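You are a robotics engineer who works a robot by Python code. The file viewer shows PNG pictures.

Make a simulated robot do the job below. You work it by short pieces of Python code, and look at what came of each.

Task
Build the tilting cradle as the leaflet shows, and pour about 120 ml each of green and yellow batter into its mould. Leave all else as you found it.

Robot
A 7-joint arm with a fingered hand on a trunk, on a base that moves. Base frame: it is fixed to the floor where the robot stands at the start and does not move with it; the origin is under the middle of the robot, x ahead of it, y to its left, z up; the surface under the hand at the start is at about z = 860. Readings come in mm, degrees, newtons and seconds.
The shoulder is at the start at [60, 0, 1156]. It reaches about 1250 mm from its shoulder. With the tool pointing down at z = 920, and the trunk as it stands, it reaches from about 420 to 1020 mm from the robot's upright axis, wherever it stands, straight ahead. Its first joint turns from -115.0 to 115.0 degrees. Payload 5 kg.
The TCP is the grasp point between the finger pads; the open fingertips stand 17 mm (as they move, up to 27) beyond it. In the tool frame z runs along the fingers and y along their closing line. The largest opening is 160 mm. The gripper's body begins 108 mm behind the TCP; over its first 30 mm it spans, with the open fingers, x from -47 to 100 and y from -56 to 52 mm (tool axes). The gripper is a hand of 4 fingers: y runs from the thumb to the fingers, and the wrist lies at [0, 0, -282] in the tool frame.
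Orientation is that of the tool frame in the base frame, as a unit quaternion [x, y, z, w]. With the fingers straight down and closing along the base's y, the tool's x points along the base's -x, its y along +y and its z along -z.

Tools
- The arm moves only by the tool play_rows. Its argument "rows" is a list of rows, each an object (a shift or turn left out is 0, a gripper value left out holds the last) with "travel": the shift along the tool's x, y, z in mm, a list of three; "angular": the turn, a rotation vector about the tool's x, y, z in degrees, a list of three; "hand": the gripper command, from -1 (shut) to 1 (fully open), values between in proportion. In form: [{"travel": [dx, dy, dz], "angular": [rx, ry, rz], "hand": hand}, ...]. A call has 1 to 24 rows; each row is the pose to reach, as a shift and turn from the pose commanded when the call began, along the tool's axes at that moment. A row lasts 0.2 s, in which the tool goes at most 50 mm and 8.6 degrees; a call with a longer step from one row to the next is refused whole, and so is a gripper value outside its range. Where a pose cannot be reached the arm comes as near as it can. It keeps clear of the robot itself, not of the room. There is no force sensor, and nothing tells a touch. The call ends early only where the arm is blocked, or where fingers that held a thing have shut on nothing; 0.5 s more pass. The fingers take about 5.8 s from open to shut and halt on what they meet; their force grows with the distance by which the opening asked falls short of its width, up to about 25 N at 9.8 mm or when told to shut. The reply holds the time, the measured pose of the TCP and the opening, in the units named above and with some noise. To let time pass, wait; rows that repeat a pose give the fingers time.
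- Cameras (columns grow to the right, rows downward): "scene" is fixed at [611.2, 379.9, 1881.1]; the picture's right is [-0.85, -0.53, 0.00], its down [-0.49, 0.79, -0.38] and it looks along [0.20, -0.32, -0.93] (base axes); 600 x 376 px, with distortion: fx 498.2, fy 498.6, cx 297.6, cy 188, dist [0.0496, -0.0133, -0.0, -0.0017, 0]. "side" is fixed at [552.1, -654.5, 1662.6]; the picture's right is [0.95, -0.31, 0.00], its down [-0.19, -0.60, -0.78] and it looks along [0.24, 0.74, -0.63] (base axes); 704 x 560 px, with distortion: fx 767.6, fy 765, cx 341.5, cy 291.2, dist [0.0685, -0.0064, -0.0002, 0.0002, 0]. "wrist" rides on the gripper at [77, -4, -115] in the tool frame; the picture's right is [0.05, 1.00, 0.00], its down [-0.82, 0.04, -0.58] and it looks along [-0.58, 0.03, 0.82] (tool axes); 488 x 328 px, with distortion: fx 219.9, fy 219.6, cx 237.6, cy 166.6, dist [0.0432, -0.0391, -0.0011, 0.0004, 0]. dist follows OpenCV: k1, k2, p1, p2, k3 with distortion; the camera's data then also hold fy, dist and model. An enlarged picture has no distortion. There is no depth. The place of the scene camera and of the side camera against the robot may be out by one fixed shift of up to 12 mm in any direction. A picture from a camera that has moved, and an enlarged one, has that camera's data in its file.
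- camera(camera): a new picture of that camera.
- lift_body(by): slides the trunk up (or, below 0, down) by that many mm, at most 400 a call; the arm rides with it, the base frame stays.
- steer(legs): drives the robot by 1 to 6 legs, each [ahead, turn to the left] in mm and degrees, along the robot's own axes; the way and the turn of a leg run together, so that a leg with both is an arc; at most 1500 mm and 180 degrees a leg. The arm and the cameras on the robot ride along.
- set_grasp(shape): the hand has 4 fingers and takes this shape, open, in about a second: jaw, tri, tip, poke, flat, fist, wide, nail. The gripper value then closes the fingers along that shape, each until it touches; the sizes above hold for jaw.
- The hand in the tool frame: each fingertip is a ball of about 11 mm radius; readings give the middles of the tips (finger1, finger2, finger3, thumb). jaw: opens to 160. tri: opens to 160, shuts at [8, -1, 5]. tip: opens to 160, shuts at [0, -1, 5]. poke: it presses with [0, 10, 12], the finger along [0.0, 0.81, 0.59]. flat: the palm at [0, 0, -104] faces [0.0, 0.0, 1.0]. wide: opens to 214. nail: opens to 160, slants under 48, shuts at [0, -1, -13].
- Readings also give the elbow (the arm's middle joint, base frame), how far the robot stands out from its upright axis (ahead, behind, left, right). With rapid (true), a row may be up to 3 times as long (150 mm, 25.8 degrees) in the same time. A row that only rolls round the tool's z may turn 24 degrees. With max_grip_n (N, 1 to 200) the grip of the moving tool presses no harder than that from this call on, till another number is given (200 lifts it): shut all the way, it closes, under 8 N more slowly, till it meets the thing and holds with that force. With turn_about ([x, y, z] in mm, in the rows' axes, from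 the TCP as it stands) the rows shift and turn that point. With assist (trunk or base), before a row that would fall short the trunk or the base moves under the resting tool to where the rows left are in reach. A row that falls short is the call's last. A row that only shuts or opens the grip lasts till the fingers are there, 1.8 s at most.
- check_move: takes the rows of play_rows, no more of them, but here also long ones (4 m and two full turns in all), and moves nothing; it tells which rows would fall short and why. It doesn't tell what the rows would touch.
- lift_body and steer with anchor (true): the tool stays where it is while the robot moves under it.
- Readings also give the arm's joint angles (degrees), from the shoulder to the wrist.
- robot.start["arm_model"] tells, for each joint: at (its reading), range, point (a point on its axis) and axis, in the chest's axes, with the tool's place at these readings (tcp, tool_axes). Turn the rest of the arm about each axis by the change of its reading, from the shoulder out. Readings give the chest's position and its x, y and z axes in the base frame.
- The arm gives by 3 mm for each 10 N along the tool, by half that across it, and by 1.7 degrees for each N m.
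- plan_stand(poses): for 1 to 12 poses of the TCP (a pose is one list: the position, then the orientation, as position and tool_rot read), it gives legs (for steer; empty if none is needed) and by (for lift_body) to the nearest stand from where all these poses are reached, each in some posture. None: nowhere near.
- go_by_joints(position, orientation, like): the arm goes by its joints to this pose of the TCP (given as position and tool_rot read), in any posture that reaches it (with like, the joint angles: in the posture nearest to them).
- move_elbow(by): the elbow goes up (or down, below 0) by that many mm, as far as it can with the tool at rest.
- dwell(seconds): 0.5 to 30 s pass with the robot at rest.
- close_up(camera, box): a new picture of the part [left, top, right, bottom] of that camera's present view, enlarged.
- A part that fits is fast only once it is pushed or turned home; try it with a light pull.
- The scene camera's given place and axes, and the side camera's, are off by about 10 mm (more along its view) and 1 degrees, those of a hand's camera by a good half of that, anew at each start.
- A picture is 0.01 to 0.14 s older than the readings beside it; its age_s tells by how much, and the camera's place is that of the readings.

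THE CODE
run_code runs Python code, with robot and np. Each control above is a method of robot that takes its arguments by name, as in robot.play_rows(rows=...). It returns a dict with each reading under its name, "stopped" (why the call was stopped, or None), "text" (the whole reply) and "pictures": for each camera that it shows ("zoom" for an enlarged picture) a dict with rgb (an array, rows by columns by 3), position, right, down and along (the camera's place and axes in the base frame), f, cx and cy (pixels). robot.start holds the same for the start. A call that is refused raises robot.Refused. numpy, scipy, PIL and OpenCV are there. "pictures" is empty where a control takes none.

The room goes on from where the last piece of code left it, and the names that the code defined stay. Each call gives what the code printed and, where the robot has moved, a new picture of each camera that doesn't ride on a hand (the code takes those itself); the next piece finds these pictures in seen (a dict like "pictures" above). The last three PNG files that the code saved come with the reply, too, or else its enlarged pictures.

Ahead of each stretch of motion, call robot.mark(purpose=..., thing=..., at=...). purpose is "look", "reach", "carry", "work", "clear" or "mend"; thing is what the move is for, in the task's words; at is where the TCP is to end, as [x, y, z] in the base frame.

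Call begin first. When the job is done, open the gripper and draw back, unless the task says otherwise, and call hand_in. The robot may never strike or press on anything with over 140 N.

Request:
begin()

```text
The code runs in /workdir/runs/start0.
t: 0.0
position: [522.2, -368.5, 1123.8]
tool_rot: [0.001, 1.0, 0.0, 0.001]
gripper_width: 159.9
shape: jaw
fingertips: [[29.8, 89.9, 6.8], [-0.3, 89.9, 6.3], [-30.2, 90.4, 7.4], [0.5, -92.1, 4.1]]
joint angles: [60.7, 17.9, 26.6, 107.1, -9.4, 57.1, -120.1]
elbow: [171.7, -157.0, 1618.2]
trunk travel left (down, up): [-511.0, 479.0]
robot x, y, heading: [0.1, -1.7, -0.3]
stands out: [587.0, 310.0, 350.0, 477.0]
chest position: [0.6, -0.1, 1156.7]
chest axes: [[1.0, 0.0, -0.0001], [0.0, 1.0, 0.0001], [0.0001, -0.0001, 1.0]]
at 0 s; pictures: scene, side
```

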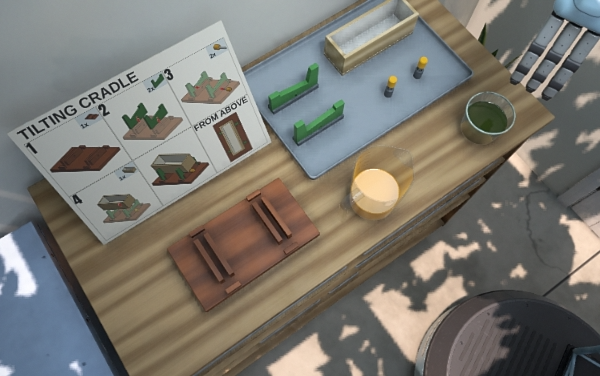

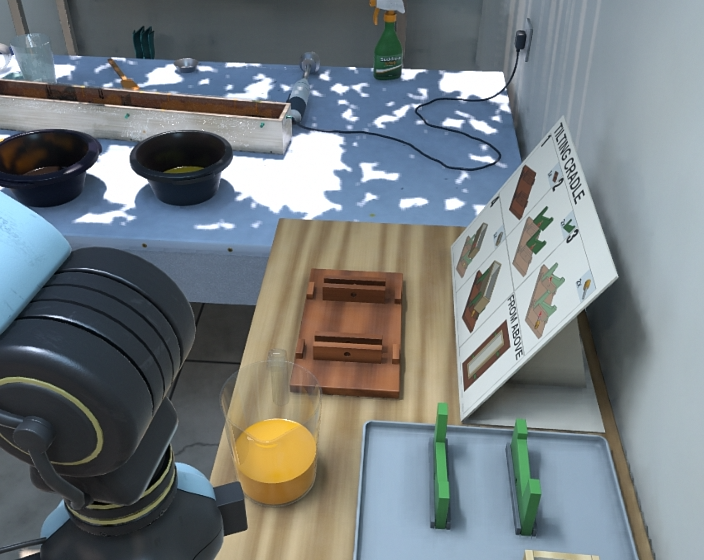

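```python
from PIL import Image
import cv2
print(robot.start.keys())
print(robot.start['arm_model'])
def zoom(cam, box, name=None):
    r = robot.close_up(camera=cam, box=box)
    p = r['pictures']['zoom']
    if name: Image.fromarray(p['rgb']).save(name)
    return p
z1=zoom('scene',[0,10,280,250],'a.png')
print({k:v for k,v in z1.items() if k!='rgb'}, z1['rgb'].shape)
z2=zoom('side',[440,110,630,430],'b.png')
z3=zoom('scene',[240,0,540,190],'c.png')
```

```text
dict_keys(['stopped', 'text', 't', 'position', 'tool_rot', 'gripper_width', 'shape', 'fingertips', 'joint angles', 'elbow', 'trunk travel left (down, up)', 'robot x, y, heading', 'stands out', 'chest position', 'chest axes', 'pictures', 'arm_model'])
{'at': [60.72, 17.94, 26.57, 107.11, -9.41, 57.09, -120.12], 'range': [[-112.0, 112.0], [-18.0, 155.0], [-147.0, 147.0], [2.0, 147.0], [-164.0, 164.0], [-115.0, 115.0], [-172.0, 172.0]], 'point': [[59.9, 0.1, -99.9], [59.9, 0.1, 0.1], [82.5, -40.1, 142.6], [170.0, -156.6, 463.1], [293.5, -236.5, 418.8], [521.1, -368.5, 248.6], [521.1, -368.5, 178.6]], 'axis': [[0.0001, -0.0001, -1.0], [0.8723, 0.489, 0.0], [0.1506, -0.2686, 0.9514], [0.572, 0.8086, 0.1378], [0.7263, -0.4212, -0.5431], [0.502, 0.8649, 0.0006], [0.0005, 0.0003, -1.0]], 'slides': [False, False, False, False, False, False, False], 'tcp': [521.3, -368.4, -33.1], 'tool_axes': [[-1.0, 0.0001, -0.0005], [0.0001, 1.0, 0.0003], [0.0005, 0.0003, -1.0]]}
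{'position': array([ 611.2,  379.9, 1881.1]), 'right': array([-0.8499, -0.527 ,  0.    ]), 'down': array([-0.488 ,  0.787 , -0.3776]), 'along': array([ 0.199 , -0.3209, -0.926 ]), 'f': 786.1, 'cx': 473.9, 'cy': 278.8, 'age_s': 0.048} (377, 600, 3)
at 0 s; pictures: a.png, b.png, c.png
```

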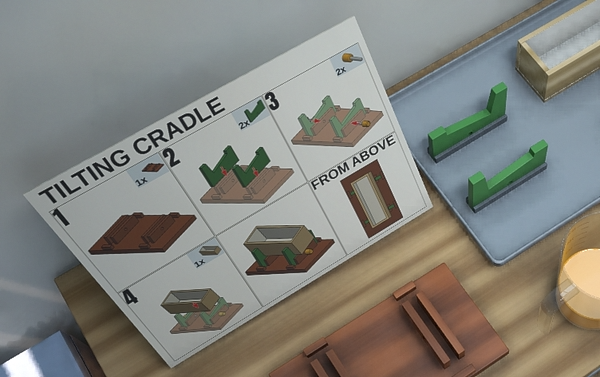

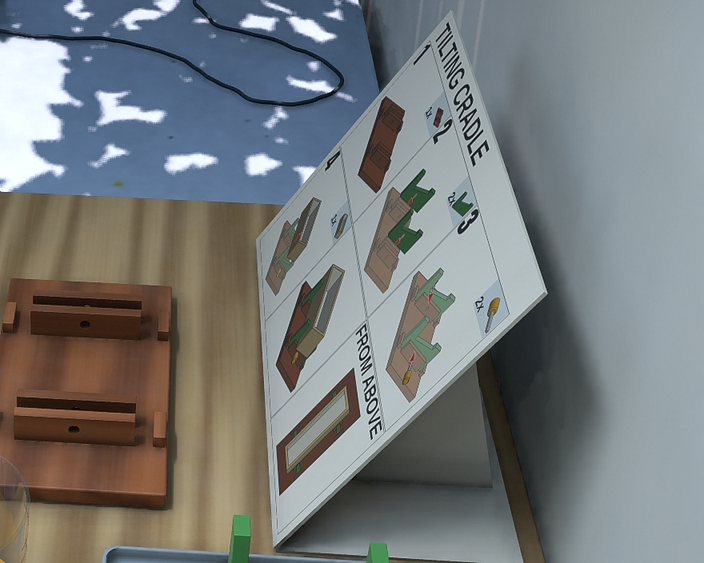

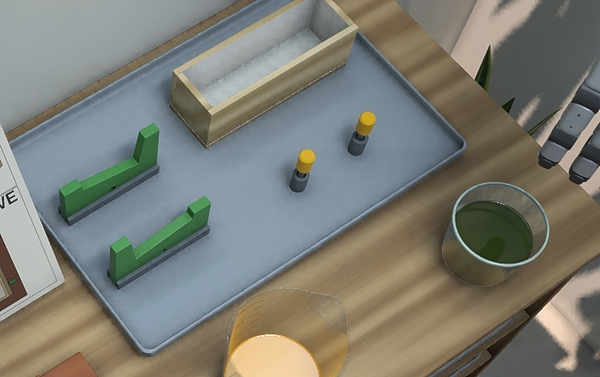

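```python
z1=zoom('scene',[105,70,205,150],'a.png')
z2=zoom('scene',[160,35,260,115],'b.png')
z3=zoom('scene',[130,130,230,200],'c.png')
```

```text
at 0 s; pictures: a.png, b.png, c.png
```

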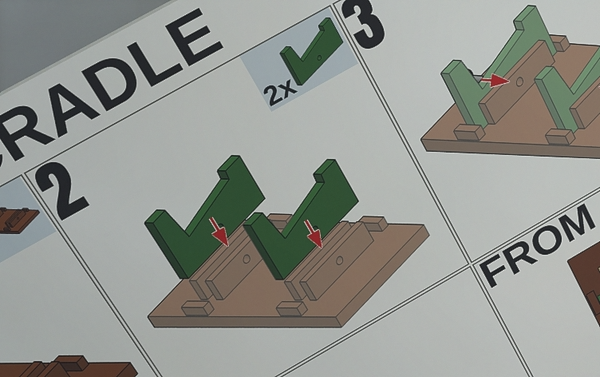

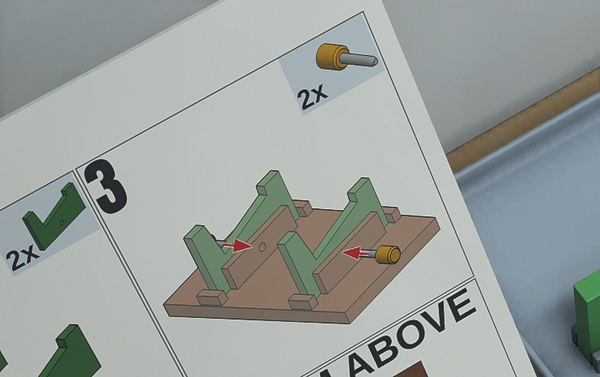

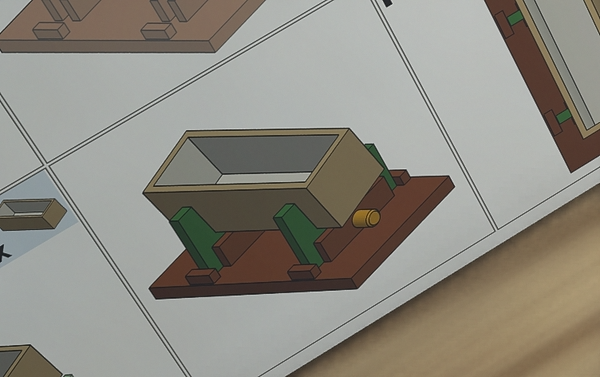

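```python
z1=zoom('scene',[35,115,135,185],'a.png')
z2=zoom('scene',[75,160,175,230],'b.png')
z3=zoom('scene',[185,100,285,170],'c.png')
```

```text
at 0 s; pictures: a.png, b.png, c.png
```

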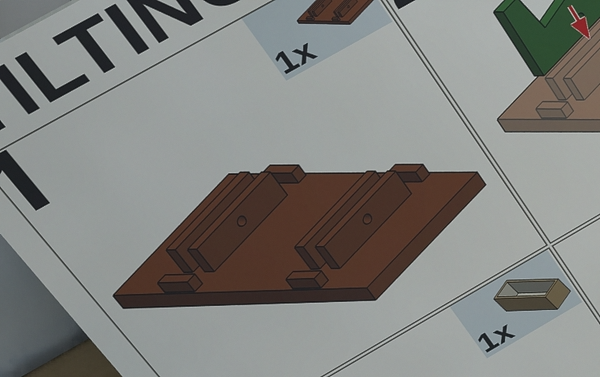

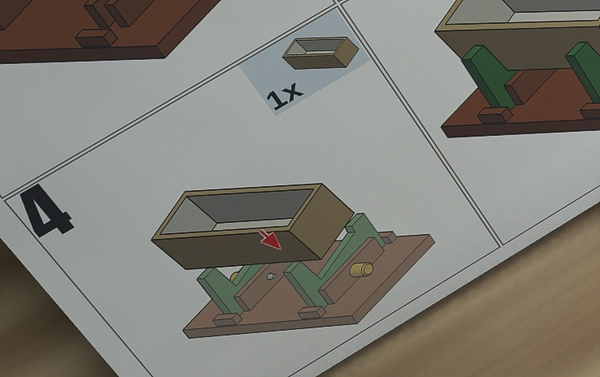

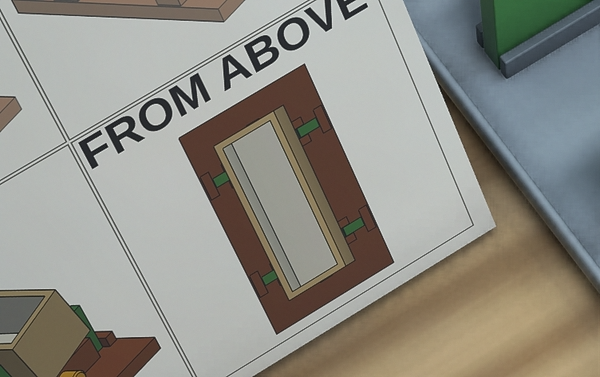

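```python
zs_sup=zoom('scene',[255,55,375,155],'a.png')
zd_sup=zoom('side',[410,390,570,550],'b.png')
zd_base=zoom('side',[275,255,425,405],'c.png')
```

```text
at 0 s; pictures: a.png, b.png, c.png
```

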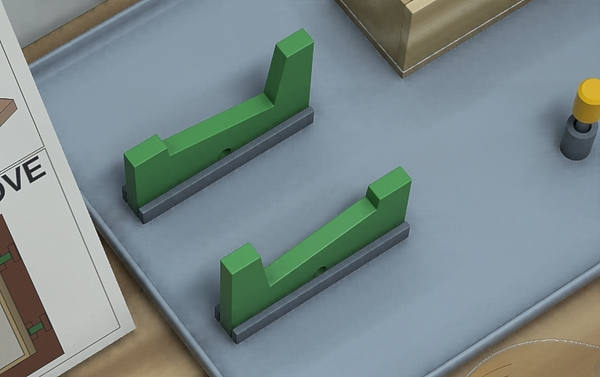

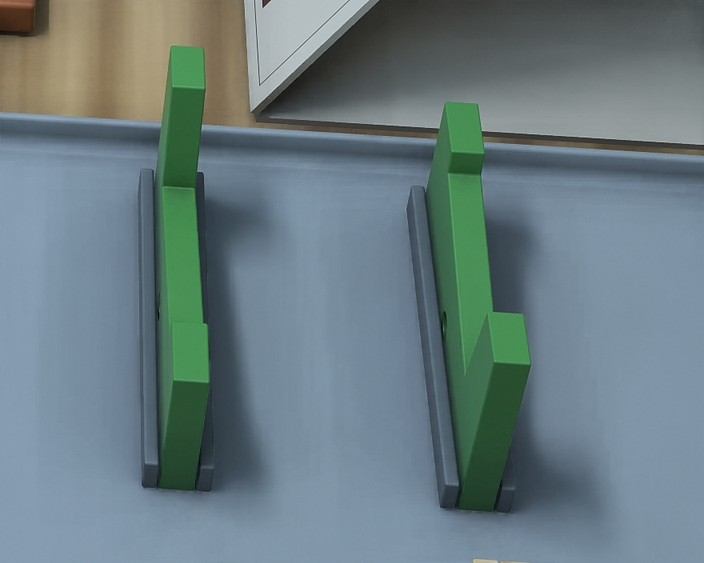

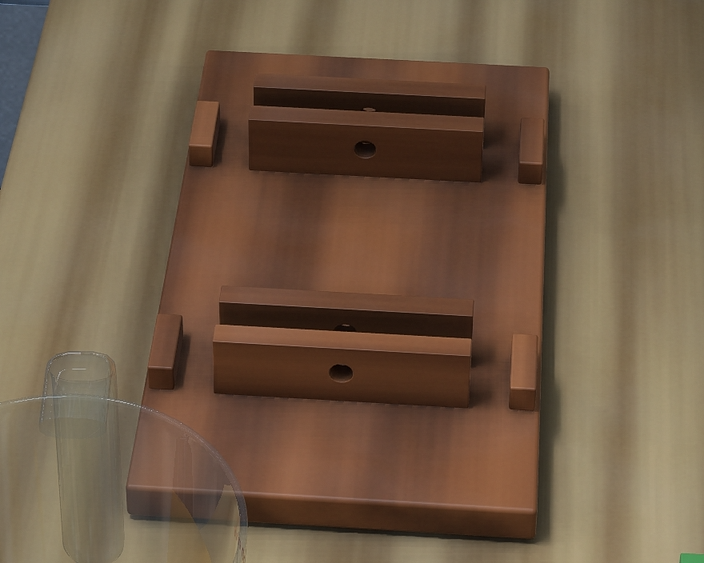

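```python
zs_base=zoom('scene',[155,170,335,320],'a.png')
zs_mould=zoom('scene',[310,0,440,85],'b.png')
zs_pins=zoom('scene',[360,45,460,108],'c.png')
```

```text
at 0 s; pictures: a.png, b.png, c.png
```

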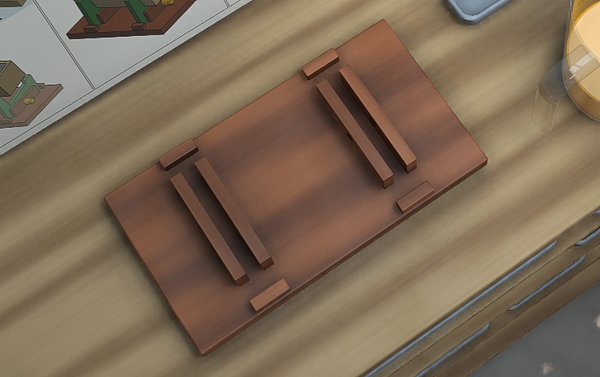

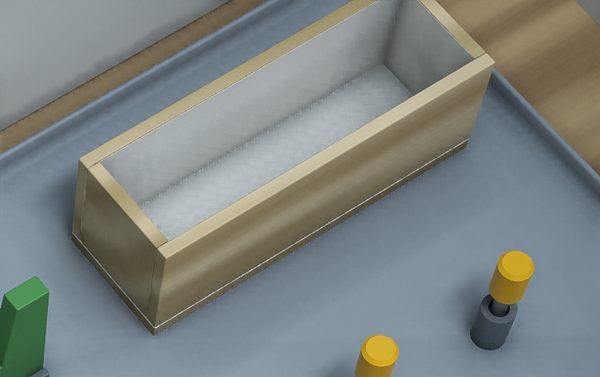

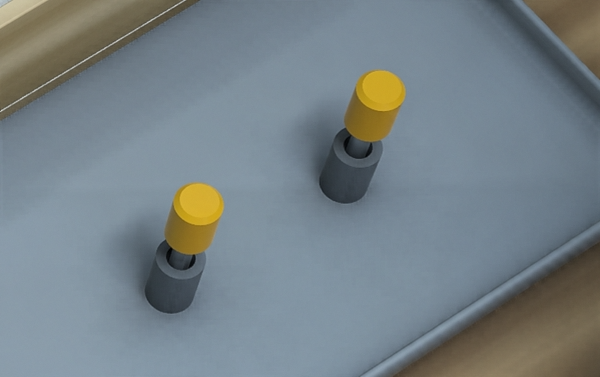

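```python
zs_y=zoom('scene',[325,135,440,235],'a.png')
zs_g=zoom('scene',[440,80,540,155],'b.png')
zd_y=zoom('side',[190,335,360,515],'c.png')
```

```text
at 0 s; pictures: a.png, b.png, c.png
```

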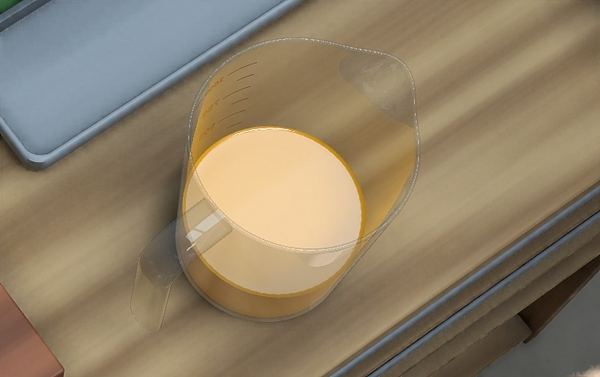

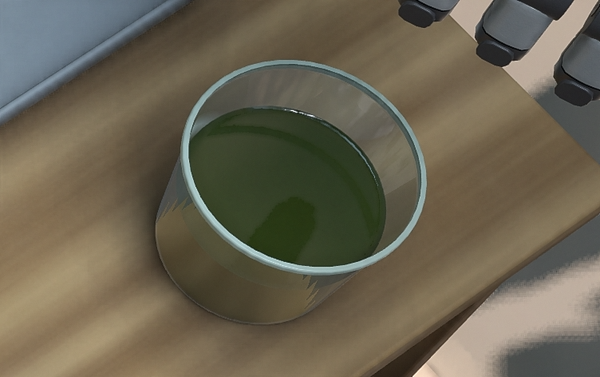

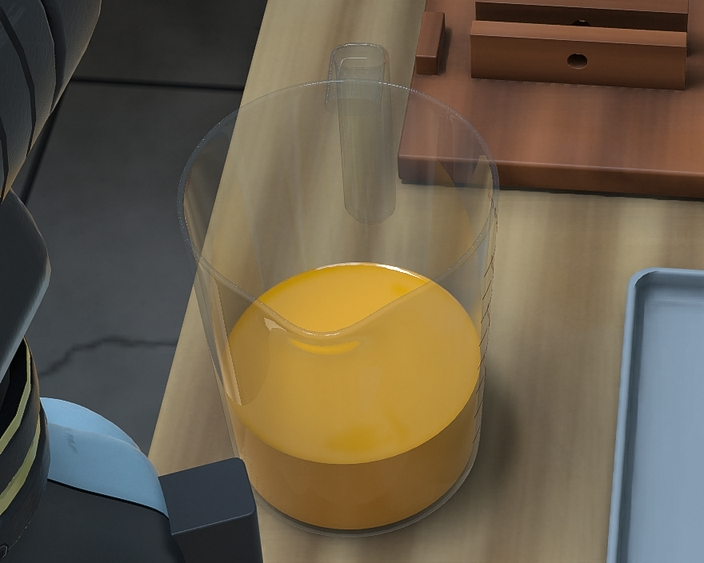

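```python
from scipy.spatial.transform import Rotation as Rot
from scipy.optimize import least_squares
np.set_printoptions(precision=1, suppress=True, linewidth=150)
def camR(p): return np.array([p['right'],p['down'],p['along']],float).T
def ray(p,uv):
    u,v=uv
    if 'dist' in p and p['dist'] is not None:
        K=np.array([[p['f'],0,p['cx']],[0,p.get('fy',p['f']),p['cy']],[0,0,1]],float)
        x,y=cv2.undistortPoints(np.array([[[u,v]]],float),K,np.array(p['dist'],float))[0,0]
    else:
        x,y=(u-p['cx'])/p['f'],(v-p['cy'])/p.get('fy',p['f'])
    d=camR(p)@np.array([x,y,1.]); return np.array(p['position'],float), d/np.linalg.norm(d)
def onz(p,uv,z):
    o,d=ray(p,uv); return o+d*(z-o[2])/d[2]
def tri(*obs):
    A=np.zeros((3,3));b=np.zeros(3);rs=[]
    for p,uv in obs:
        o,d=ray(p,uv);M=np.eye(3)-np.outer(d,d);A+=M;b+=M@o;rs.append((o,M))
    X=np.linalg.solve(A,b)
    return X,[round(float(np.linalg.norm(M@(X-o))),1) for o,M in rs]
def proj(p,X):
    X=np.atleast_2d(np.array(X,float));c=(X-np.array(p['position']))@camR(p)
    x=c[:,0]/c[:,2];y=c[:,1]/c[:,2]
    if 'dist' in p and p['dist'] is not None:
        k1,k2,p1,p2,k3=p['dist'];r2=x*x+y*y;s=1+k1*r2+k2*r2**2+k3*r2**3
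        x,y=x*s+2*p1*x*y+p2*(r2+2*x*x),y*s+p1*(r2+2*y*y)+2*p2*x*y
    return np.c_[x*p['f']+p['cx'],y*p.get('fy',p['f'])+p['cy']]
for n,z in [('zs_base',zs_base),('zd_base',zd_base),('zs_sup',zs_sup),('zd_sup',zd_sup)]:
    print(n,{k:v for k,v in z.items() if k!='rgb'})
print({k:v for k,v in robot.start['pictures']['scene'].items() if k!='rgb'})
pairs=[('base far-left top (+x,+y)',(104,197),(549,67)),('base near-left top(-x,+y)',(200,353),(207,50)),('base near right',(487,158),(127,487)),('base far right',(384,18),(537,510))]
for n,a,b in pairs: print(n,*tri((zs_base,a),(zd_base,b)))
pairs=[('A tall top c1',(219,259),(204,47)),('A tall c2',(232,274),(171,46)),('A tall c3',(261,256),(171,87)),('A tall c4',(248,241),(205,88)),
('A short c1',(411,180),(173,380)),('A short c2',(400,166),(209,381)),('B tall c',(313,41),(494,362)),('B tall c',(303,28),(530,363)),('B short',(123,153),(477,103)),('B short',(134,167),(445,102))]
for n,a,b in pairs: print(n,*tri((zs_sup,a),(zd_sup,b)))
r=robot.camera(camera='wrist');w0=r['pictures']['wrist'];Image.fromarray(w0['rgb']).resize((976,656),Image.LANCZOS).save('a.png')
print({k:v for k,v in w0.items() if k!='rgb'})
print(r['text'])
```

```text
zs_base {'position': array([ 611.2,  379.9, 1881.1]), 'right': array([-0.8, -0.5,  0. ]), 'down': array([-0.5,  0.8, -0.4]), 'along': array([ 0.2, -0.3, -0.9]), 'f': 1255.6, 'cx': 431.5, 'cy': 45.2, 'age_s': 0.048}
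zd_base {'position': array([ 552.1, -654.5, 1662.6]), 'right': array([ 1. , -0.3,  0. ]), 'down': array([-0.2, -0.6, -0.8]), 'along': array([ 0.2,  0.7, -0.6]), 'f': 2876.1, 'cx': 320.1, 'cy': 136.0, 'age_s': 0.031}
zs_sup {'position': array([ 611.2,  379.9, 1881.1]), 'right': array([-0.8, -0.5,  0. ]), 'down': array([-0.5,  0.8, -0.4]), 'along': array([ 0.2, -0.3, -0.9]), 'f': 1884.4, 'cx': 234.2, 'cy': 501.0, 'age_s': 0.048}
zd_sup {'position': array([ 552.1, -654.5, 1662.6]), 'right': array([ 1. , -0.3,  0. ]), 'down': array([-0.2, -0.6, -0.8]), 'along': array([ 0.2,  0.7, -0.6]), 'f': 2716.4, 'cx': -169.7, 'cy': -348.6, 'age_s': 0.031}
{'position': array([ 611.2,  379.9, 1881.1]), 'right': array([-0.8, -0.5,  0. ]), 'down': array([-0.5,  0.8, -0.4]), 'along': array([ 0.2, -0.3, -0.9]), 'f': 498.2, 'cx': 297.6, 'cy': 188.0, 'fy': 498.6, 'dist': array([ 0., -0., -0., -0.,  0.]), 'model': 'radial', 'age_s': 0.048}
base far-left top (+x,+y) [976.4 289.6 871.2] [10.1, 10.1]
base near-left top(-x,+y) [834.5 350.3 869.5] [10.9, 10.9]
base near right [726.1  93.3 871.7] [8.7, 8.7]
base far right [868.2  32.6 874.3] [7.9, 7.9]
A tall top c1 [890.7 -64.7 942.8] [7.3, 7.3]
A tall c2 [879.6 -60.6 942.7] [7.2, 7.2]
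A tall c3 [871.6 -78.9 943.2] [7.2, 7.2]
A tall c4 [882.8 -83.1 943.4] [7.2, 7.2]
A short c1 [ 829.7 -179.4  922.7] [6.5, 6.5]
A short c2 [ 840.1 -183.8  923.5] [6.2, 6.2]
B tall c [ 921.6 -218.4  944.9] [6.6, 6.6]
B tall c [ 931.5 -222.8  945.7] [6.3, 6.3]
B short [ 982.2 -103.9  923.9] [7.8, 7.8]
B short [971.7 -99.6 923.4] [7.7, 7.7]
{'position': array([ 445.3, -373.5, 1237.9]), 'right': array([-0.1,  1. ,  0. ]), 'down': array([0.8, 0. , 0.6]), 'along': array([ 0.6,  0. , -0.8]), 'f': 219.9, 'cx': 237.6, 'cy': 166.6, 'fy': 219.6, 'dist': array([ 0., -0., -0.,  0.,  0.]), 'model': 'radial', 'age_s': 0.051}
taken
at 0 s; pictures: a.png
```

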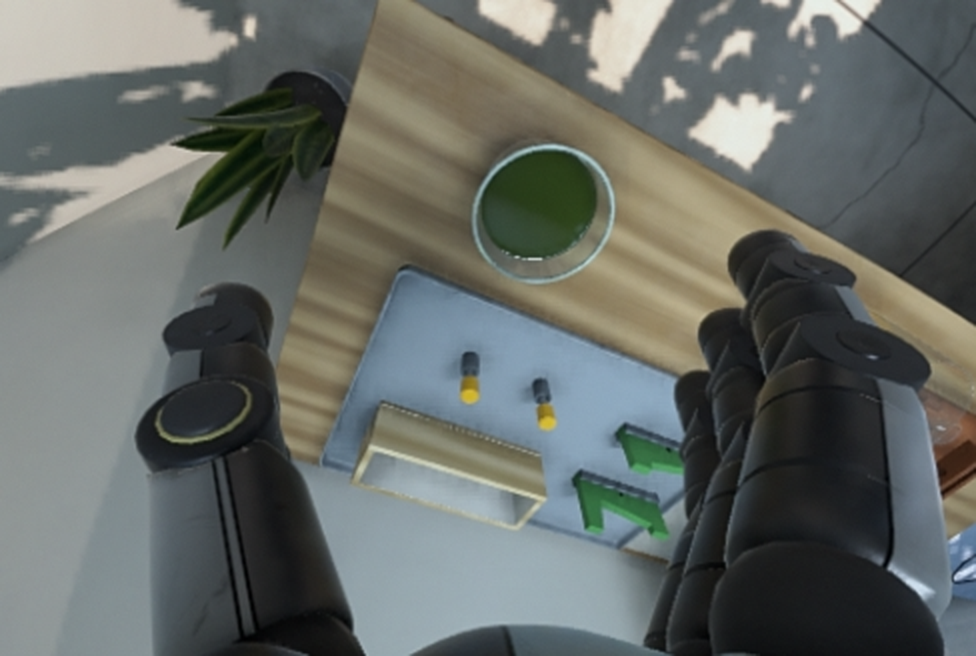

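```python
import time
r=robot.close_up(camera='wrist',box=[165,185,285,270]);print({k:v for k,v in r.items() if k!='pictures'})
zw_mould=r['pictures']['zoom'];Image.fromarray(zw_mould['rgb']).resize((976,656),Image.LANCZOS).save('a.png')
np.set_printoptions(precision=4, suppress=True)
print({k:v for k,v in zw_mould.items() if k!='rgb'},zw_mould['rgb'].shape)
zw_sup=zoom('wrist',[220,170,360,275]);Image.fromarray(zw_sup['rgb']).resize((976,656),Image.LANCZOS).save('b.png')
print({k:v for k,v in zw_sup.items() if k!='rgb'})
zw_cup=zoom('wrist',[190,60,320,150]);Image.fromarray(zw_cup['rgb']).resize((976,656),Image.LANCZOS).save('c.png')
print({k:v for k,v in zw_cup.items() if k!='rgb'})
print([m for m in dir(robot) if not m.startswith('_')])
```

```text
{'stopped': None, 'text': '3.88 times; it has an f, cx and cy of its own', '3.88 times; it has an f, cx and cy of its own': ''}
{'position': array([ 445.3, -373.5, 1237.9]), 'right': array([-0.0504,  0.9988,  0.0003]), 'down': array([0.8154, 0.041 , 0.5773]), 'along': array([ 0.5767,  0.0294, -0.8165]), 'f': 853.0, 'cx': 292.5, 'cy': -71.5, 'age_s': 0.051} (327, 488, 3)
{'position': array([ 445.3, -373.5, 1237.9]), 'right': array([-0.0504,  0.9988,  0.0003]), 'down': array([0.8154, 0.041 , 0.5773]), 'along': array([ 0.5767,  0.0294, -0.8165]), 'f': 689.6, 'cx': 81.4, 'cy': -10.9, 'age_s': 0.051}
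{'position': array([ 445.3, -373.5, 1237.9]), 'right': array([-0.0504,  0.9988,  0.0003]), 'down': array([0.8154, 0.041 , 0.5773]), 'along': array([ 0.5767,  0.0294, -0.8165]), 'f': 807.1, 'cx': 180.7, 'cy': 387.7, 'age_s': 0.051}
['Refused', 'start']
at 0 s; pictures: a.png, b.png, c.png
```

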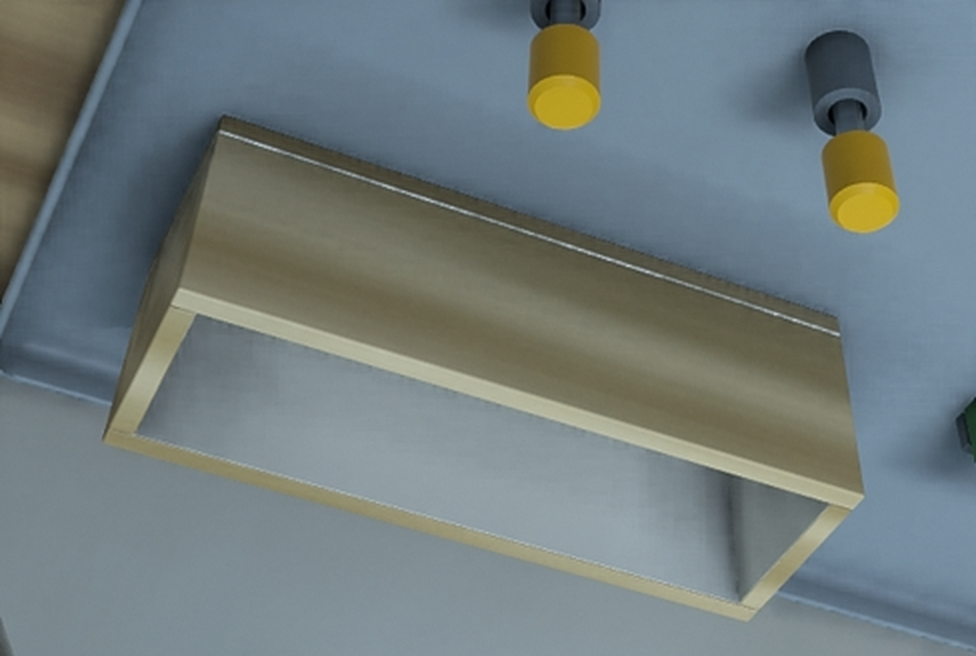

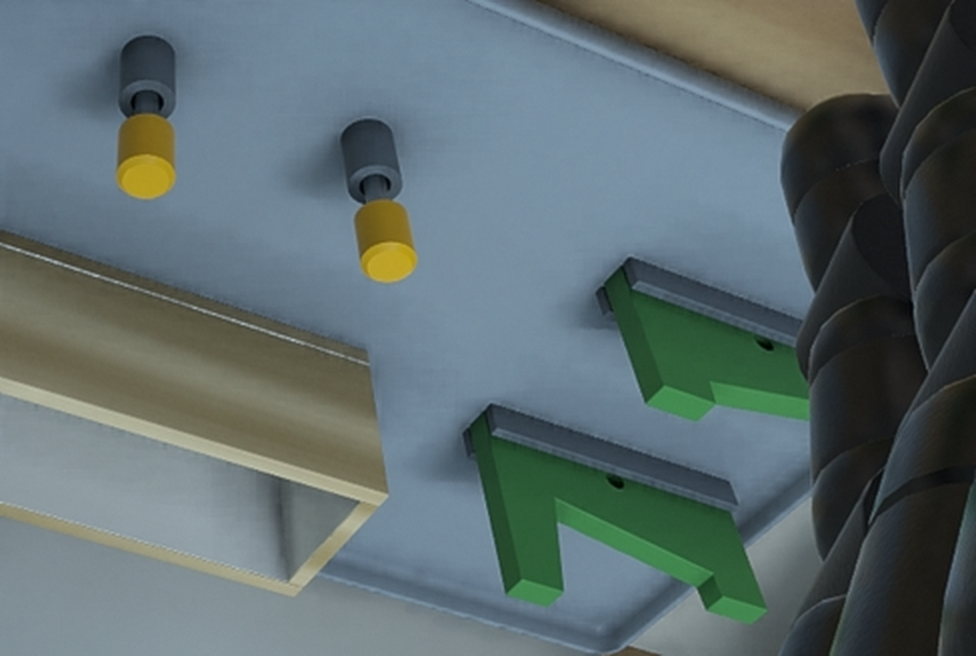

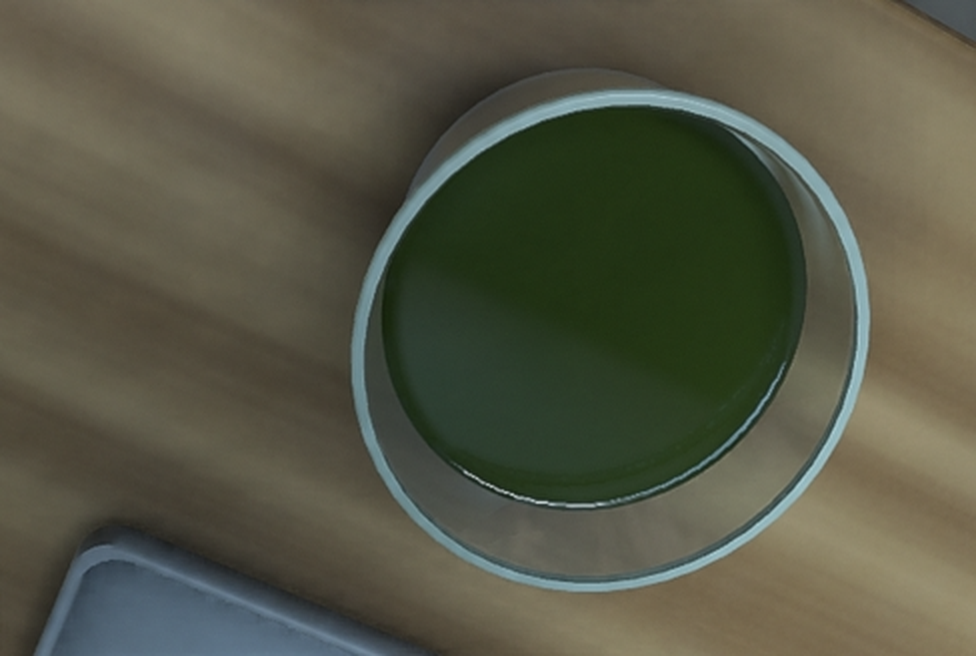

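```python
import pickle, copy
P={}
for c in ['scene','side','wrist']:
    for k in range(6): P[f'{c}{k}']=0.
def cor(p,cam,P_=None):
    P_=P if P_ is None else P_
    R=camR(p);U,_,Vt=np.linalg.svd(R);R=U@Vt
    d=np.array([P_[f'{cam}{k}'] for k in range(6)])
    o=np.array(p['position'])+R@d[:3];R=R@Rot.from_rotvec(np.radians(d[3:])).as_matrix()
    q=dict(p);q['position']=o;q['right'],q['down'],q['along']=R.T
    return q
h=lambda u,v:((u+.5)/2-.5,(v+.5)*327/656-.5)
obs={
'b1':[(zs_base,'scene',(104,197)),(zd_base,'side',(549,67))],
'b2':[(zs_base,'scene',(200,353)),(zd_base,'side',(207,50))],
'b3':[(zs_base,'scene',(487,158)),(zd_base,'side',(127,487))],
'b4':[(zs_base,'scene',(384,18)),(zd_base,'side',(537,510))],
'At1':[(zs_sup,'scene',(219,259)),(zd_sup,'side',(204,47))],
'At3':[(zs_sup,'scene',(261,256)),(zd_sup,'side',(171,87))],
'As1':[(zs_sup,'scene',(411,180)),(zd_sup,'side',(173,380)),(zw_sup,'wrist',h(665,385))],
'As2':[(zs_sup,'scene',(400,166)),(zd_sup,'side',(209,381)),(zw_sup,'wrist',h(646,404))],
'Bt1':[(zs_sup,'scene',(313,41)),(zd_sup,'side',(494,362)),(zw_sup,'wrist',h(522,579))],
'Bt2':[(zs_sup,'scene',(303,28)),(zd_sup,'side',(530,363)),(zw_sup,'wrist',h(506,594))],
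'Bs1':[(zs_sup,'scene',(123,153)),(zd_sup,'side',(477,103)),(zw_sup,'wrist',h(751,623))],
'Bs2':[(zs_sup,'scene',(134,167)),(zd_sup,'side',(445,102)),(zw_sup,'wrist',h(767,611))],
'm1':[(zs_mould,'scene',(165,257)),(zw_mould,'wrist',h(864,497))],
'm2':[(zs_mould,'scene',(495,62)),(zw_mould,'wrist',h(179,289))],
'm3':[(zs_mould,'scene',(79,158)),(zw_mould,'wrist',h(749,622))],
'mb1':[(zs_mould,'scene',(155,336)),(zw_mould,'wrist',h(838,318))],
'mb2':[(zs_mould,'scene',(467,147)),(zw_mould,'wrist',h(223,115))],
'p1':[(zs_pins,'scene',(199,200)),(zw_mould,'wrist',h(864,211))],
'p2':[(zs_pins,'scene',(381,87)),(zw_mould,'wrist',h(564,106))],
}
names=list(obs);X0=np.array([tri(*[(p,uv) for p,c,uv in obs[n]])[0] for n in names])
ck=[f'{c}{k}' for c in ['scene','side','wrist'] for k in range(6)]
sig=np.array([8,8,12,.7,.7,.7]*2+[3,3,4,.35,.35,.35])
def res(x):
    Q=dict(zip(ck,x[:18]));X=dict(zip(names,x[18:].reshape(-1,3)));r=list(x[:18]/sig)
    for n in names:
        for p,c,uv in obs[n]: r+=list(proj(cor(p,c,Q),X[n])[0]-uv)
    for g in [['b1','b2','b3','b4'],['At1','At3','Bt1','Bt2'],['As1','As2','Bs1','Bs2'],['m1','m2','m3'],['mb1','mb2'],['p1','p2']]:
        z=np.array([X[n][2] for n in g]);r+=list((z-z.mean())/.2)
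    r+=list((X['m1']-X['mb1'])[:2]/.3)+list((X['m2']-X['mb2'])[:2]/.3)
    return np.array(r)
s=least_squares(res,np.r_[np.zeros(18),X0.ravel()])
np.set_printoptions(precision=2, suppress=True)
print(s.x[:18].reshape(3,6),np.std(s.fun))
P.update(zip(ck,s.x[:18]));X=dict(zip(names,s.x[18:].reshape(-1,3)))
for n in names: print(n,X[n])
S=lambda p:cor(p,'scene');D=lambda p:cor(p,'side');W=lambda p:cor(p,'wrist')
for n,a,b in [('wall near outer top -x',(416,163),(212,341)),('wall near outer top +x',(349,66),(471,356)),('stop',(434,189),(149,366)),('stop',(303,68),(536,335))]:
    print(n,*tri((S(zs_base),a),(D(zd_base),b)))
for n,a,b in [('A inner low',(269,288),(163,187)),('B inner high',(170,156),(449,174)),('B short top inner',(166,148),(451,153))]:
    print(n,*tri((S(zs_sup),a),(D(zd_sup),b)))
```

```text
[[-2.99 -0.16  4.14 -0.49 -0.36 -0.66]
 [10.95  5.79  6.85  0.63  0.3  -0.1 ]
 [ 0.62 -0.82 -3.49  0.14 -0.2   0.05]] 0.38610872183512396
b1 [989.18 300.74 865.9 ]
b2 [845.35 360.47 865.91]
b3 [737.84 102.44 865.93]
b4 [881.96  42.9  865.96]
At1 [904.69 -55.64 934.09]
At3 [885.55 -69.85 934.12]
As1 [ 843.72 -171.07  913.35]
As2 [ 854.56 -175.32  913.42]
Bt1 [ 936.71 -209.98  934.05]
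Bt2 [ 947.2  -214.17  934.12]
Bs1 [997.47 -94.22 913.43]
Bs2 [986.75 -90.11 913.42]
m1 [ 900.34 -265.89  924.01]
m2 [ 815.75 -468.1   923.99]
m3 [ 970.09 -294.85  924.05]
mb1 [ 900.25 -265.85  854.76]
mb2 [ 815.82 -468.09  854.78]
p1 [ 782.51 -281.85  917.2 ]
p2 [ 747.97 -364.62  917.21]
wall near outer top -x [783.09 143.96 891.86] [1.1, 1.1]
wall near outer top +x [875.89 103.52 893.17] [1.1, 1.1]
stop [760.09 151.56 878.69] [0.3, 0.3]
stop [911.39 121.97 878.34] [0.7, 0.7]
A inner low [883.44 -76.28 888.34] [0.2, 0.2]
B inner high [ 977.23 -113.28  902.87] [0.3, 0.3]
B short top inner [ 978.06 -111.6   912.37] [0.3, 0.3]
at 0 s; pictures: none, as the robot has not moved
```

```python
lib = r'''
def Rz(a):
    a=np.radians(a);return np.array([[np.cos(a),-np.sin(a),0],[np.sin(a),np.cos(a),0],[0,0,1.]])
def RV(v): return Rot.from_rotvec(np.radians(np.array(v,float))).as_matrix()
class Mesh:
    def __init__(s): s.V=[];s.E=[];s.T=[];s.cyl=[]
    def prism(s,A,B,tris=None,side_edges=True,ea=True,eb=True):
        n=len(A);o=len(s.V);s.V+=list(A)+list(B)
        for i in range(n):
            j=(i+1)%n
            if ea: s.E.append((o+i,o+j))
            if eb: s.E.append((o+n+i,o+n+j))
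            if side_edges: s.E.append((o+i,o+n+i))
            s.T+=[(o+i,o+j,o+n+j),(o+i,o+n+j,o+n+i)]
        for t in (tris or [(0,i,i+1) for i in range(1,n-1)]):
            s.T+=[tuple(o+k for k in t),tuple(o+n+k for k in t)]
    def box(s,x0,x1,y0,y1,z0,z1,**k):
        q=[(x0,y0),(x1,y0),(x1,y1),(x0,y1)]
        s.prism([(x,y,z0) for x,y in q],[(x,y,z1) for x,y in q],**k)
    def loop(s,A):
        n=len(A);o=len(s.V);s.V+=list(A);s.E+=[(o+i,o+(i+1)%n) for i in range(n)]
CS=[(np.cos(a),np.sin(a)) for a in np.arange(24)*np.pi/12]
def m_base(Q):
    # local x across (depth), y along, z=0 plate top
    m=Mesh();m.box(-Q['bW']/2,Q['bW']/2,-Q['bL']/2,Q['bL']/2,-Q['bT'],0)
    for sg in (-1,1):
        c=sg*Q['bs']
        for t in (-1,1):
            m.box(-Q['wl'],Q['wl'],c+t*Q['wg']/2,c+t*Q['wo'],0,Q['wh'])
            m.box(t*Q['se'],t*Q['so'],c-Q['sl'],c+Q['sl'],0,Q['sh'])
            m.loop([(Q['hr']*a,c+t*Q['wo'],Q['hh']+Q['hr']*b) for a,b in CS])
    return m
def m_sup(Q):
    # local x along, tall post at +x, y thickness, z=0 bottom
    m=Mesh();L=Q['sL']/2
    pl=[(-L,0),(L,0),(L,Q['sH']),(Q['x1'],Q['sH']),(Q['x2'],Q['z2']),(Q['x3'],Q['z3']),(Q['x4'],Q['sh2']),(-L,Q['sh2'])]
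    t=Q['sT']/2
    m.prism([(x,-t,z) for x,z in pl],[(x,t,z) for x,z in pl],tris=[(0,1,4),(1,2,4),(2,3,4),(0,4,5),(0,5,7),(5,6,7)])
    for y in (-t,t): m.loop([(Q['shx']+Q['shr']*a,y,Q['shh']+Q['shr']*b) for a,b in CS])
    return m
def m_rail(Q):
    m=Mesh()
    for t in(-1,1): m.box(-Q['rl'],Q['rl'],t*Q['ri'],t*Q['ro'],0,Q['rh'])
    return m
def m_mould(Q):
    # local x across, y along
    m=Mesh();a,b,H,w=Q['mW']/2,Q['mL']/2,Q['mH'],Q['mw']
    q=[(-a,-b),(a,-b),(a,b),(-a,b)];m.prism([(x,y,0) for x,y in q],[(x,y,H) for x,y in q],tris=[(0,0,0)])
    a-=w;b-=Q['mw2']
    q=[(-a,-b),(a,-b),(a,b),(-a,b)];m.prism([(x,y,Q['mf']) for x,y in q],[(x,y,H) for x,y in q],tris=[(0,0,0)])
    m.T+=[(0,1,2),(0,2,3)]
    return m
def cylm(m,r,z0,z1,r1=None,**k):
    r1=r if r1 is None else r1
    o=len(m.V);m.prism([(r*a,r*b,z0) for a,b in CS],[(r1*a,r1*b,z1) for a,b in CS],side_edges=False,**k);m.cyl.append(o)
def m_pin(Q):
    # z=0 under the head, shaft to -z
    m=Mesh();c=Q['pc']
    cylm(m,Q['pR'],c,Q['pH']-c);cylm(m,Q['pR'],Q['pH']-c,Q['pH'],Q['pR']-c,ea=False);m.cyl.pop()
    cylm(m,Q['pr'],-Q['pL'],0,eb=False,ea=False)
    return m
def m_hold(Q):
    m=Mesh();cylm(m,Q['oR'],0,Q['oH']);m.loop([(Q['or']*a,Q['or']*b,Q['oH']) for a,b in CS]);return m
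MOD={'base':m_base,'sup':m_sup,'rail':m_rail,'mould':m_mould,'pin':m_pin,'hold':m_hold}
def pose_of(Q,n):
    g=lambda k:(Q[Q[n+k]] if isinstance(Q.get(n+k,0.),str) else Q.get(n+k,0.))
    R=Rz(g('.yaw'))@R0.get(n,np.eye(3))@RV([g('.rx'),g('.ry'),g('.rz')]);t=np.array([g('.x'),g('.y'),g('.z')])
    return R,t
def setpose(n,x,y,z,yaw=0.,R=None):
    P.update({n+'.x':x,n+'.y':y,n+'.z':z,n+'.yaw':yaw,n+'.rx':0.,n+'.ry':0.,n+'.rz':0.})
    if R is not None: R0[n]=R
def toolpose(Q,st):
    R,t=ST[st];d=np.array([Q.get(f'{st}:{k}',0.) for k in range(6)])
    return RV(d[3:])@R,t+d[:3]
def world_pose(Q,n,st):
    R,t=pose_of(Q,n);par=PAR.get(n)
    if par is None: return R,t
    Rp,tp=toolpose(Q,st) if par=='tool' else world_pose(Q,par,st)
    return Rp@R,Rp@t+tp
def vcam(v,Q=None):
    Q=P if Q is None else Q
    p=v['p']
    if v['cam']=='wrist':
        R,t=toolpose(Q,v['st']);p=dict(p);p['position']=t+R@WC_t;p['right'],p['down'],p['along']=(R@WC_R).T
    return cor(p,v['cam'],Q)
def vmesh(v,Q,cache=None,full=False):
    Vs=[];E=[];T=[];C=[];own=[];o=0
    for kind,n in v['objs']:
        if cache is not None and kind in cache: m=cache[kind]
        else:
            m=MOD[kind](Q);m.A=np.array(m.V,float)
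            if cache is not None: cache[kind]=m
        R,t=world_pose(Q,n,v['st']);Vs.append(m.A@R.T+t)
        if full:
            E+=[(a+o,b+o) for a,b in m.E];T+=[(a+o,b+o,c+o) for a,b,c in m.T];C+=[c+o for c in m.cyl];own+=[kind]*len(m.V)
        o+=len(m.V)
    V=np.vstack(Vs)
    return (V,E,np.array(T),C,own) if full else V
def visible(o,Xs,V,T):
    a=V[T[:,0]];e1=V[T[:,1]]-a;e2=V[T[:,2]]-a;d=Xs-o;L=np.linalg.norm(d,axis=1);d=d/L[:,None]
    s=o-a;n=np.cross(e1,e2);q=np.cross(s,e1);w=np.cross(e2,s)
    det=-(d@n.T);det[np.abs(det)<1e-9]=1e-9
    u=(d@w.T)/det;vv=(d@q.T)/det;t=(e2*q).sum(1)[None]/det
    hit=(u>1e-4)&(vv>1e-4)&(u+vv<1-1e-4)&(t>0)&(t<L[:,None]-.4)
    return ~hit.any(1)
def samples(v,step=7):
    V,E,T,C,own=vmesh(v,P,full=True);c=vcam(v);uv=proj(c,V);Hh,Ww=v['p']['rgb'].shape[:2];E=list(E)
    dep=(V-c['position'])@c['along']
    for o in C:
        A=V[o:o+24];B=V[o+24:o+48];tn=np.roll(A,-1,0)-np.roll(A,1,0);nr=np.cross(tn,B-A);dd=((A-c['position'])*nr).sum(1)
        for i in range(24):
            j=(i+1)%24
            if dd[i]*dd[j]<0: k=i if abs(dd[i])<abs(dd[j]) else j;E.append((o+k,o+24+k))
    out=[]
    for a,b in E:
        if dep[a]<15 or dep[b]<15: continue
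        L=np.linalg.norm(uv[a]-uv[b]);n=min(400,max(1,int(L/step)))
        if L<1: continue
        for t in (np.arange(n)+.5)/n: out.append((a,b,t))
    out=np.array(out);a=out[:,0].astype(int);b=out[:,1].astype(int);t=out[:,2:]
    Xs=V[a]*(1-t)+V[b]*t;q=proj(c,Xs);ok=(q[:,0]>4)&(q[:,1]>4)&(q[:,0]<Ww-5)&(q[:,1]<Hh-5)
    a,b,t,Xs,q=a[ok],b[ok],t[ok],Xs[ok],q[ok]
    ok=visible(c['position'],Xs,V,T)
    if v.get('mask') is not None: ok&=~v['mask'][q[:,1].astype(int),q[:,0].astype(int)]
    a,b,t,q=a[ok],b[ok],t[ok],q[ok];d=uv[b]-uv[a];d/=np.linalg.norm(d,axis=1)[:,None]
    return a,b,t,q,np.c_[-d[:,1],d[:,0]]
from scipy.ndimage import map_coordinates
def measure(v,rng,thr=.035):
    a,b,t,q,n=samples(v)
    if 'li' not in v: v['li']=cv2.GaussianBlur(np.log(v['p']['rgb'].astype(np.float32)+60),(0,0),.7)
    rng=rng*v.get('k',1)
    ss=np.arange(-rng-1,rng+1.01,.25);prof=0;d=np.c_[n[:,1],-n[:,0]]
    for w in(-2,-1,0,1,2):
        pts=q[:,None]+ss[None,:,None]*n[:,None]+w*d[:,None]
        prof=prof+np.stack([map_coordinates(v['li'][...,k],[pts[...,1],pts[...,0]],order=1,mode='nearest') for k in range(3)],-1)/5
    g=np.linalg.norm(prof[:,6:]-prof[:,:-6],axis=2)/1.5;s2=ss[3:-3]
    i=np.argmax(g*np.exp(-.5*(s2/(rng*1.5))**2),1);gm=g[np.arange(len(i)),i]
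    ok=(gm>thr)&(i>1)&(i<len(s2)-2)
    v['m']=(a[ok],b[ok],t[ok],(q+s2[i][:,None]*n)[ok],n[ok])
def fit(views,free,rngs=(5,3,2),prior={},extra=None,remeasure=None,verbose=True):
    free=list(dict.fromkeys(free))
    for k in free: P.setdefault(k,0.)
    for rng in rngs:
        for v in (views if remeasure is None else remeasure): measure(v,rng)
        x0=np.array([P[k] for k in free],float)
        def res(x,per=False):
            Q=dict(P);Q.update(zip(free,x));cache={};r=[]
            for v in views:
                a,b,t,q,n=v['m'];V=vmesh(v,Q,cache)
                e=((proj(vcam(v,Q),V[a]*(1-t)+V[b]*t)-q)*n).sum(1) if len(a) else np.zeros(0)
                if per: r.append(e);continue
                e=e/v.get('k',1)
                r.append(np.sign(e)*np.sqrt(np.log1p((e/.7)**2))*.35)
            if per: return r
            pr=[]
            for k,xx,x00 in zip(free,x,x0):
                mu,sg=prior.get(k,PRI.get(k,(0,.6 if int(k[-1])<3 else .1) if ':' in k else (x00,10)));pr.append((xx-mu)/sg)
            r.append(pr)
            if extra: r.append(extra(Q))
            return np.concatenate(r)
        def jac(x):
            r0=res(x);J=np.empty((len(r0),len(x)))
            for i in range(len(x)):
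                y=x.copy();y[i]+=1e-4;J[:,i]=(res(y)-r0)/1e-4
            return J
        s=least_squares(res,x0,jac=jac,max_nfev=8,x_scale='jac');P.update(zip(free,map(float,s.x)))
    sd=np.sqrt(np.diag(np.linalg.pinv(s.jac.T@s.jac)))
    if verbose:
        print('views',[(len(e),round(float(np.median(np.abs(e))),2) if len(e) else None) for e in res(s.x,True)])
        print('; '.join(f'{k}={P[k]:.2f}({d:.2f})' for k,d in zip(free,sd)))
def overlay(v,sc=2):
    im=cv2.resize(v['p']['rgb'],None,fx=sc,fy=sc,interpolation=cv2.INTER_CUBIC);a,b,t,q,n=samples(v,5)
    for x,y in (q+.5)*sc-.5: cv2.circle(im,(int(round(x)),int(round(y))),1,(255,0,255),-1)
    return im
def save(ims,name,cols=2):
    if not isinstance(ims,list): ims=[ims];cols=1
    cols=min(cols,len(ims))
    H=max(i.shape[0] for i in ims);W_=max(i.shape[1] for i in ims);rows=(len(ims)+cols-1)//cols
    o=np.zeros((H*rows,W_*cols,3),np.uint8)
    for k,i in enumerate(ims): o[k//cols*H:k//cols*H+i.shape[0],k%cols*W_:k%cols*W_+i.shape[1]]=i
    Image.fromarray(o).save(name)
def up(p,sc=2): return cv2.resize(p['rgb'],None,fx=sc,fy=sc,interpolation=cv2.INTER_CUBIC)
def pk(n,ks='x y yaw'): return [n+'.'+k for k in ks.split()]
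'''
open('lib.py','w').write(lib);exec(lib)
R0={};PAR={};ST={}
PRI={k:(0,s_) for k,s_ in zip(ck,sig)}
am=robot.start['arm_model']
Rt=np.array(am['tool_axes']).T;U,_,Vt=np.linalg.svd(Rt.T@camR(w0));WC_R=U@Vt;WC_t=np.array([77,-4,-115.])
print(np.round(WC_R.T,4).tolist())
def tool_from(p):
    U,_,Vt=np.linalg.svd(camR(p)@WC_R.T);R=U@Vt;return R,np.array(p['position'])-R@WC_t
ST['s0']=tool_from(w0);print(ST['s0'][1])
for i in range(3):
    r=robot.camera(camera='wrist');print(r['pictures']['wrist']['position'],np.round(r['pictures']['wrist']['right'],4).tolist())
P.update(bW=156,bL=280,bT=15,bs=75,wl=50,wg=13.5,wo=17,wh=30,se=66.5,so=76.5,sl=16,sh=12,hr=5,hh=15,
 sL=130.5,sH=79.5,sh2=58.7,sT=12,x1=45,x2=37,z2=33.5,x3=-42.5,x4=-45,shx=0,shr=5,shh=15,rl=65,ri=7,ro=12,rh=12,
 mW=76,mL=220,mH=69.5,mw=7,mw2=7,mf=7,pR=9,pH=25,pc=2,pr=4,pL=40,oR=9,oH=27,**{'or':5.},ztray=854.7)
c=np.mean([X[f'b{i}'] for i in (1,2,3,4)],0);setpose('base',c[0],c[1],865.9,-22.6)
c=(X['At1']+X['As1'])/2;setpose('A',c[0],c[1],'ztray',67.3)
c=(X['Bt1']+X['Bs1'])/2;setpose('B',c[0],c[1],'ztray',67.3-180)
c=(X['m2']+X['m3'])/2;setpose('M',c[0],c[1],'ztray',-22.7)
for i in(1,2):
    setpose(f'P{i}',*X[f'p{i}'][:2],'zpin');setpose(f'H{i}',*X[f'p{i}'][:2],'ztray')
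P['zpin']=892.2
O0=[('base','base'),('sup','A'),('sup','B'),('rail','A'),('rail','B'),('mould','M'),('pin','P1'),('pin','P2'),('hold','H1'),('hold','H2')]
def mk(p,cam,objs,st='s0',**k): return dict(p=p,cam=cam,objs=objs,st=st,**k)
V0=[mk(zs_base,'scene',O0[:1]),mk(zd_base,'side',O0[:1]),mk(zs_sup,'scene',O0[1:5]),mk(zd_sup,'side',O0[1:5]),mk(zs_mould,'scene',O0[5:6]),mk(zs_pins,'scene',O0[6:]),mk(zw_mould,'wrist',O0[5:]),mk(zw_sup,'wrist',O0[1:])]
m=np.zeros((327,488),bool);m[:,392:]=True;V0[-1]['mask']=m
save([overlay(v,1.5) for v in V0[:4]],'a.png');save([overlay(v,1.5) for v in V0[4:]],'b.png')
```

```text
[[0.0505, 0.9987, -0.0], [-0.8157, 0.0412, -0.577], [-0.5762, 0.0292, 0.8168]]
[ 522.36 -369.47 1122.94]
[ 445.3 -373.5 1237.9] [-0.0504, 0.9988, 0.0003]
[ 445.3 -373.5 1237.9] [-0.0504, 0.9988, 0.0003]
[ 445.3 -373.5 1237.9] [-0.0504, 0.9988, 0.0003]
Traceback (most recent call last):
  File "code10", line 211, in <module>
    save([overlay(v,1.5) for v in V0[:4]],'a.png');save([overlay(v,1.5) for v in V0[4:]],'b.png')
          ~~~~~~~^^^^^^^
KeyError: 'z3'
at 0 s; pictures: none, as the robot has not moved
```

```python
P['z3']=48.5
save([overlay(v,1.5) for v in V0[:4]],'a.png');save([overlay(v,1.5) for v in V0[4:]],'b.png')
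```

```text
at 0 s; pictures: b.png
```

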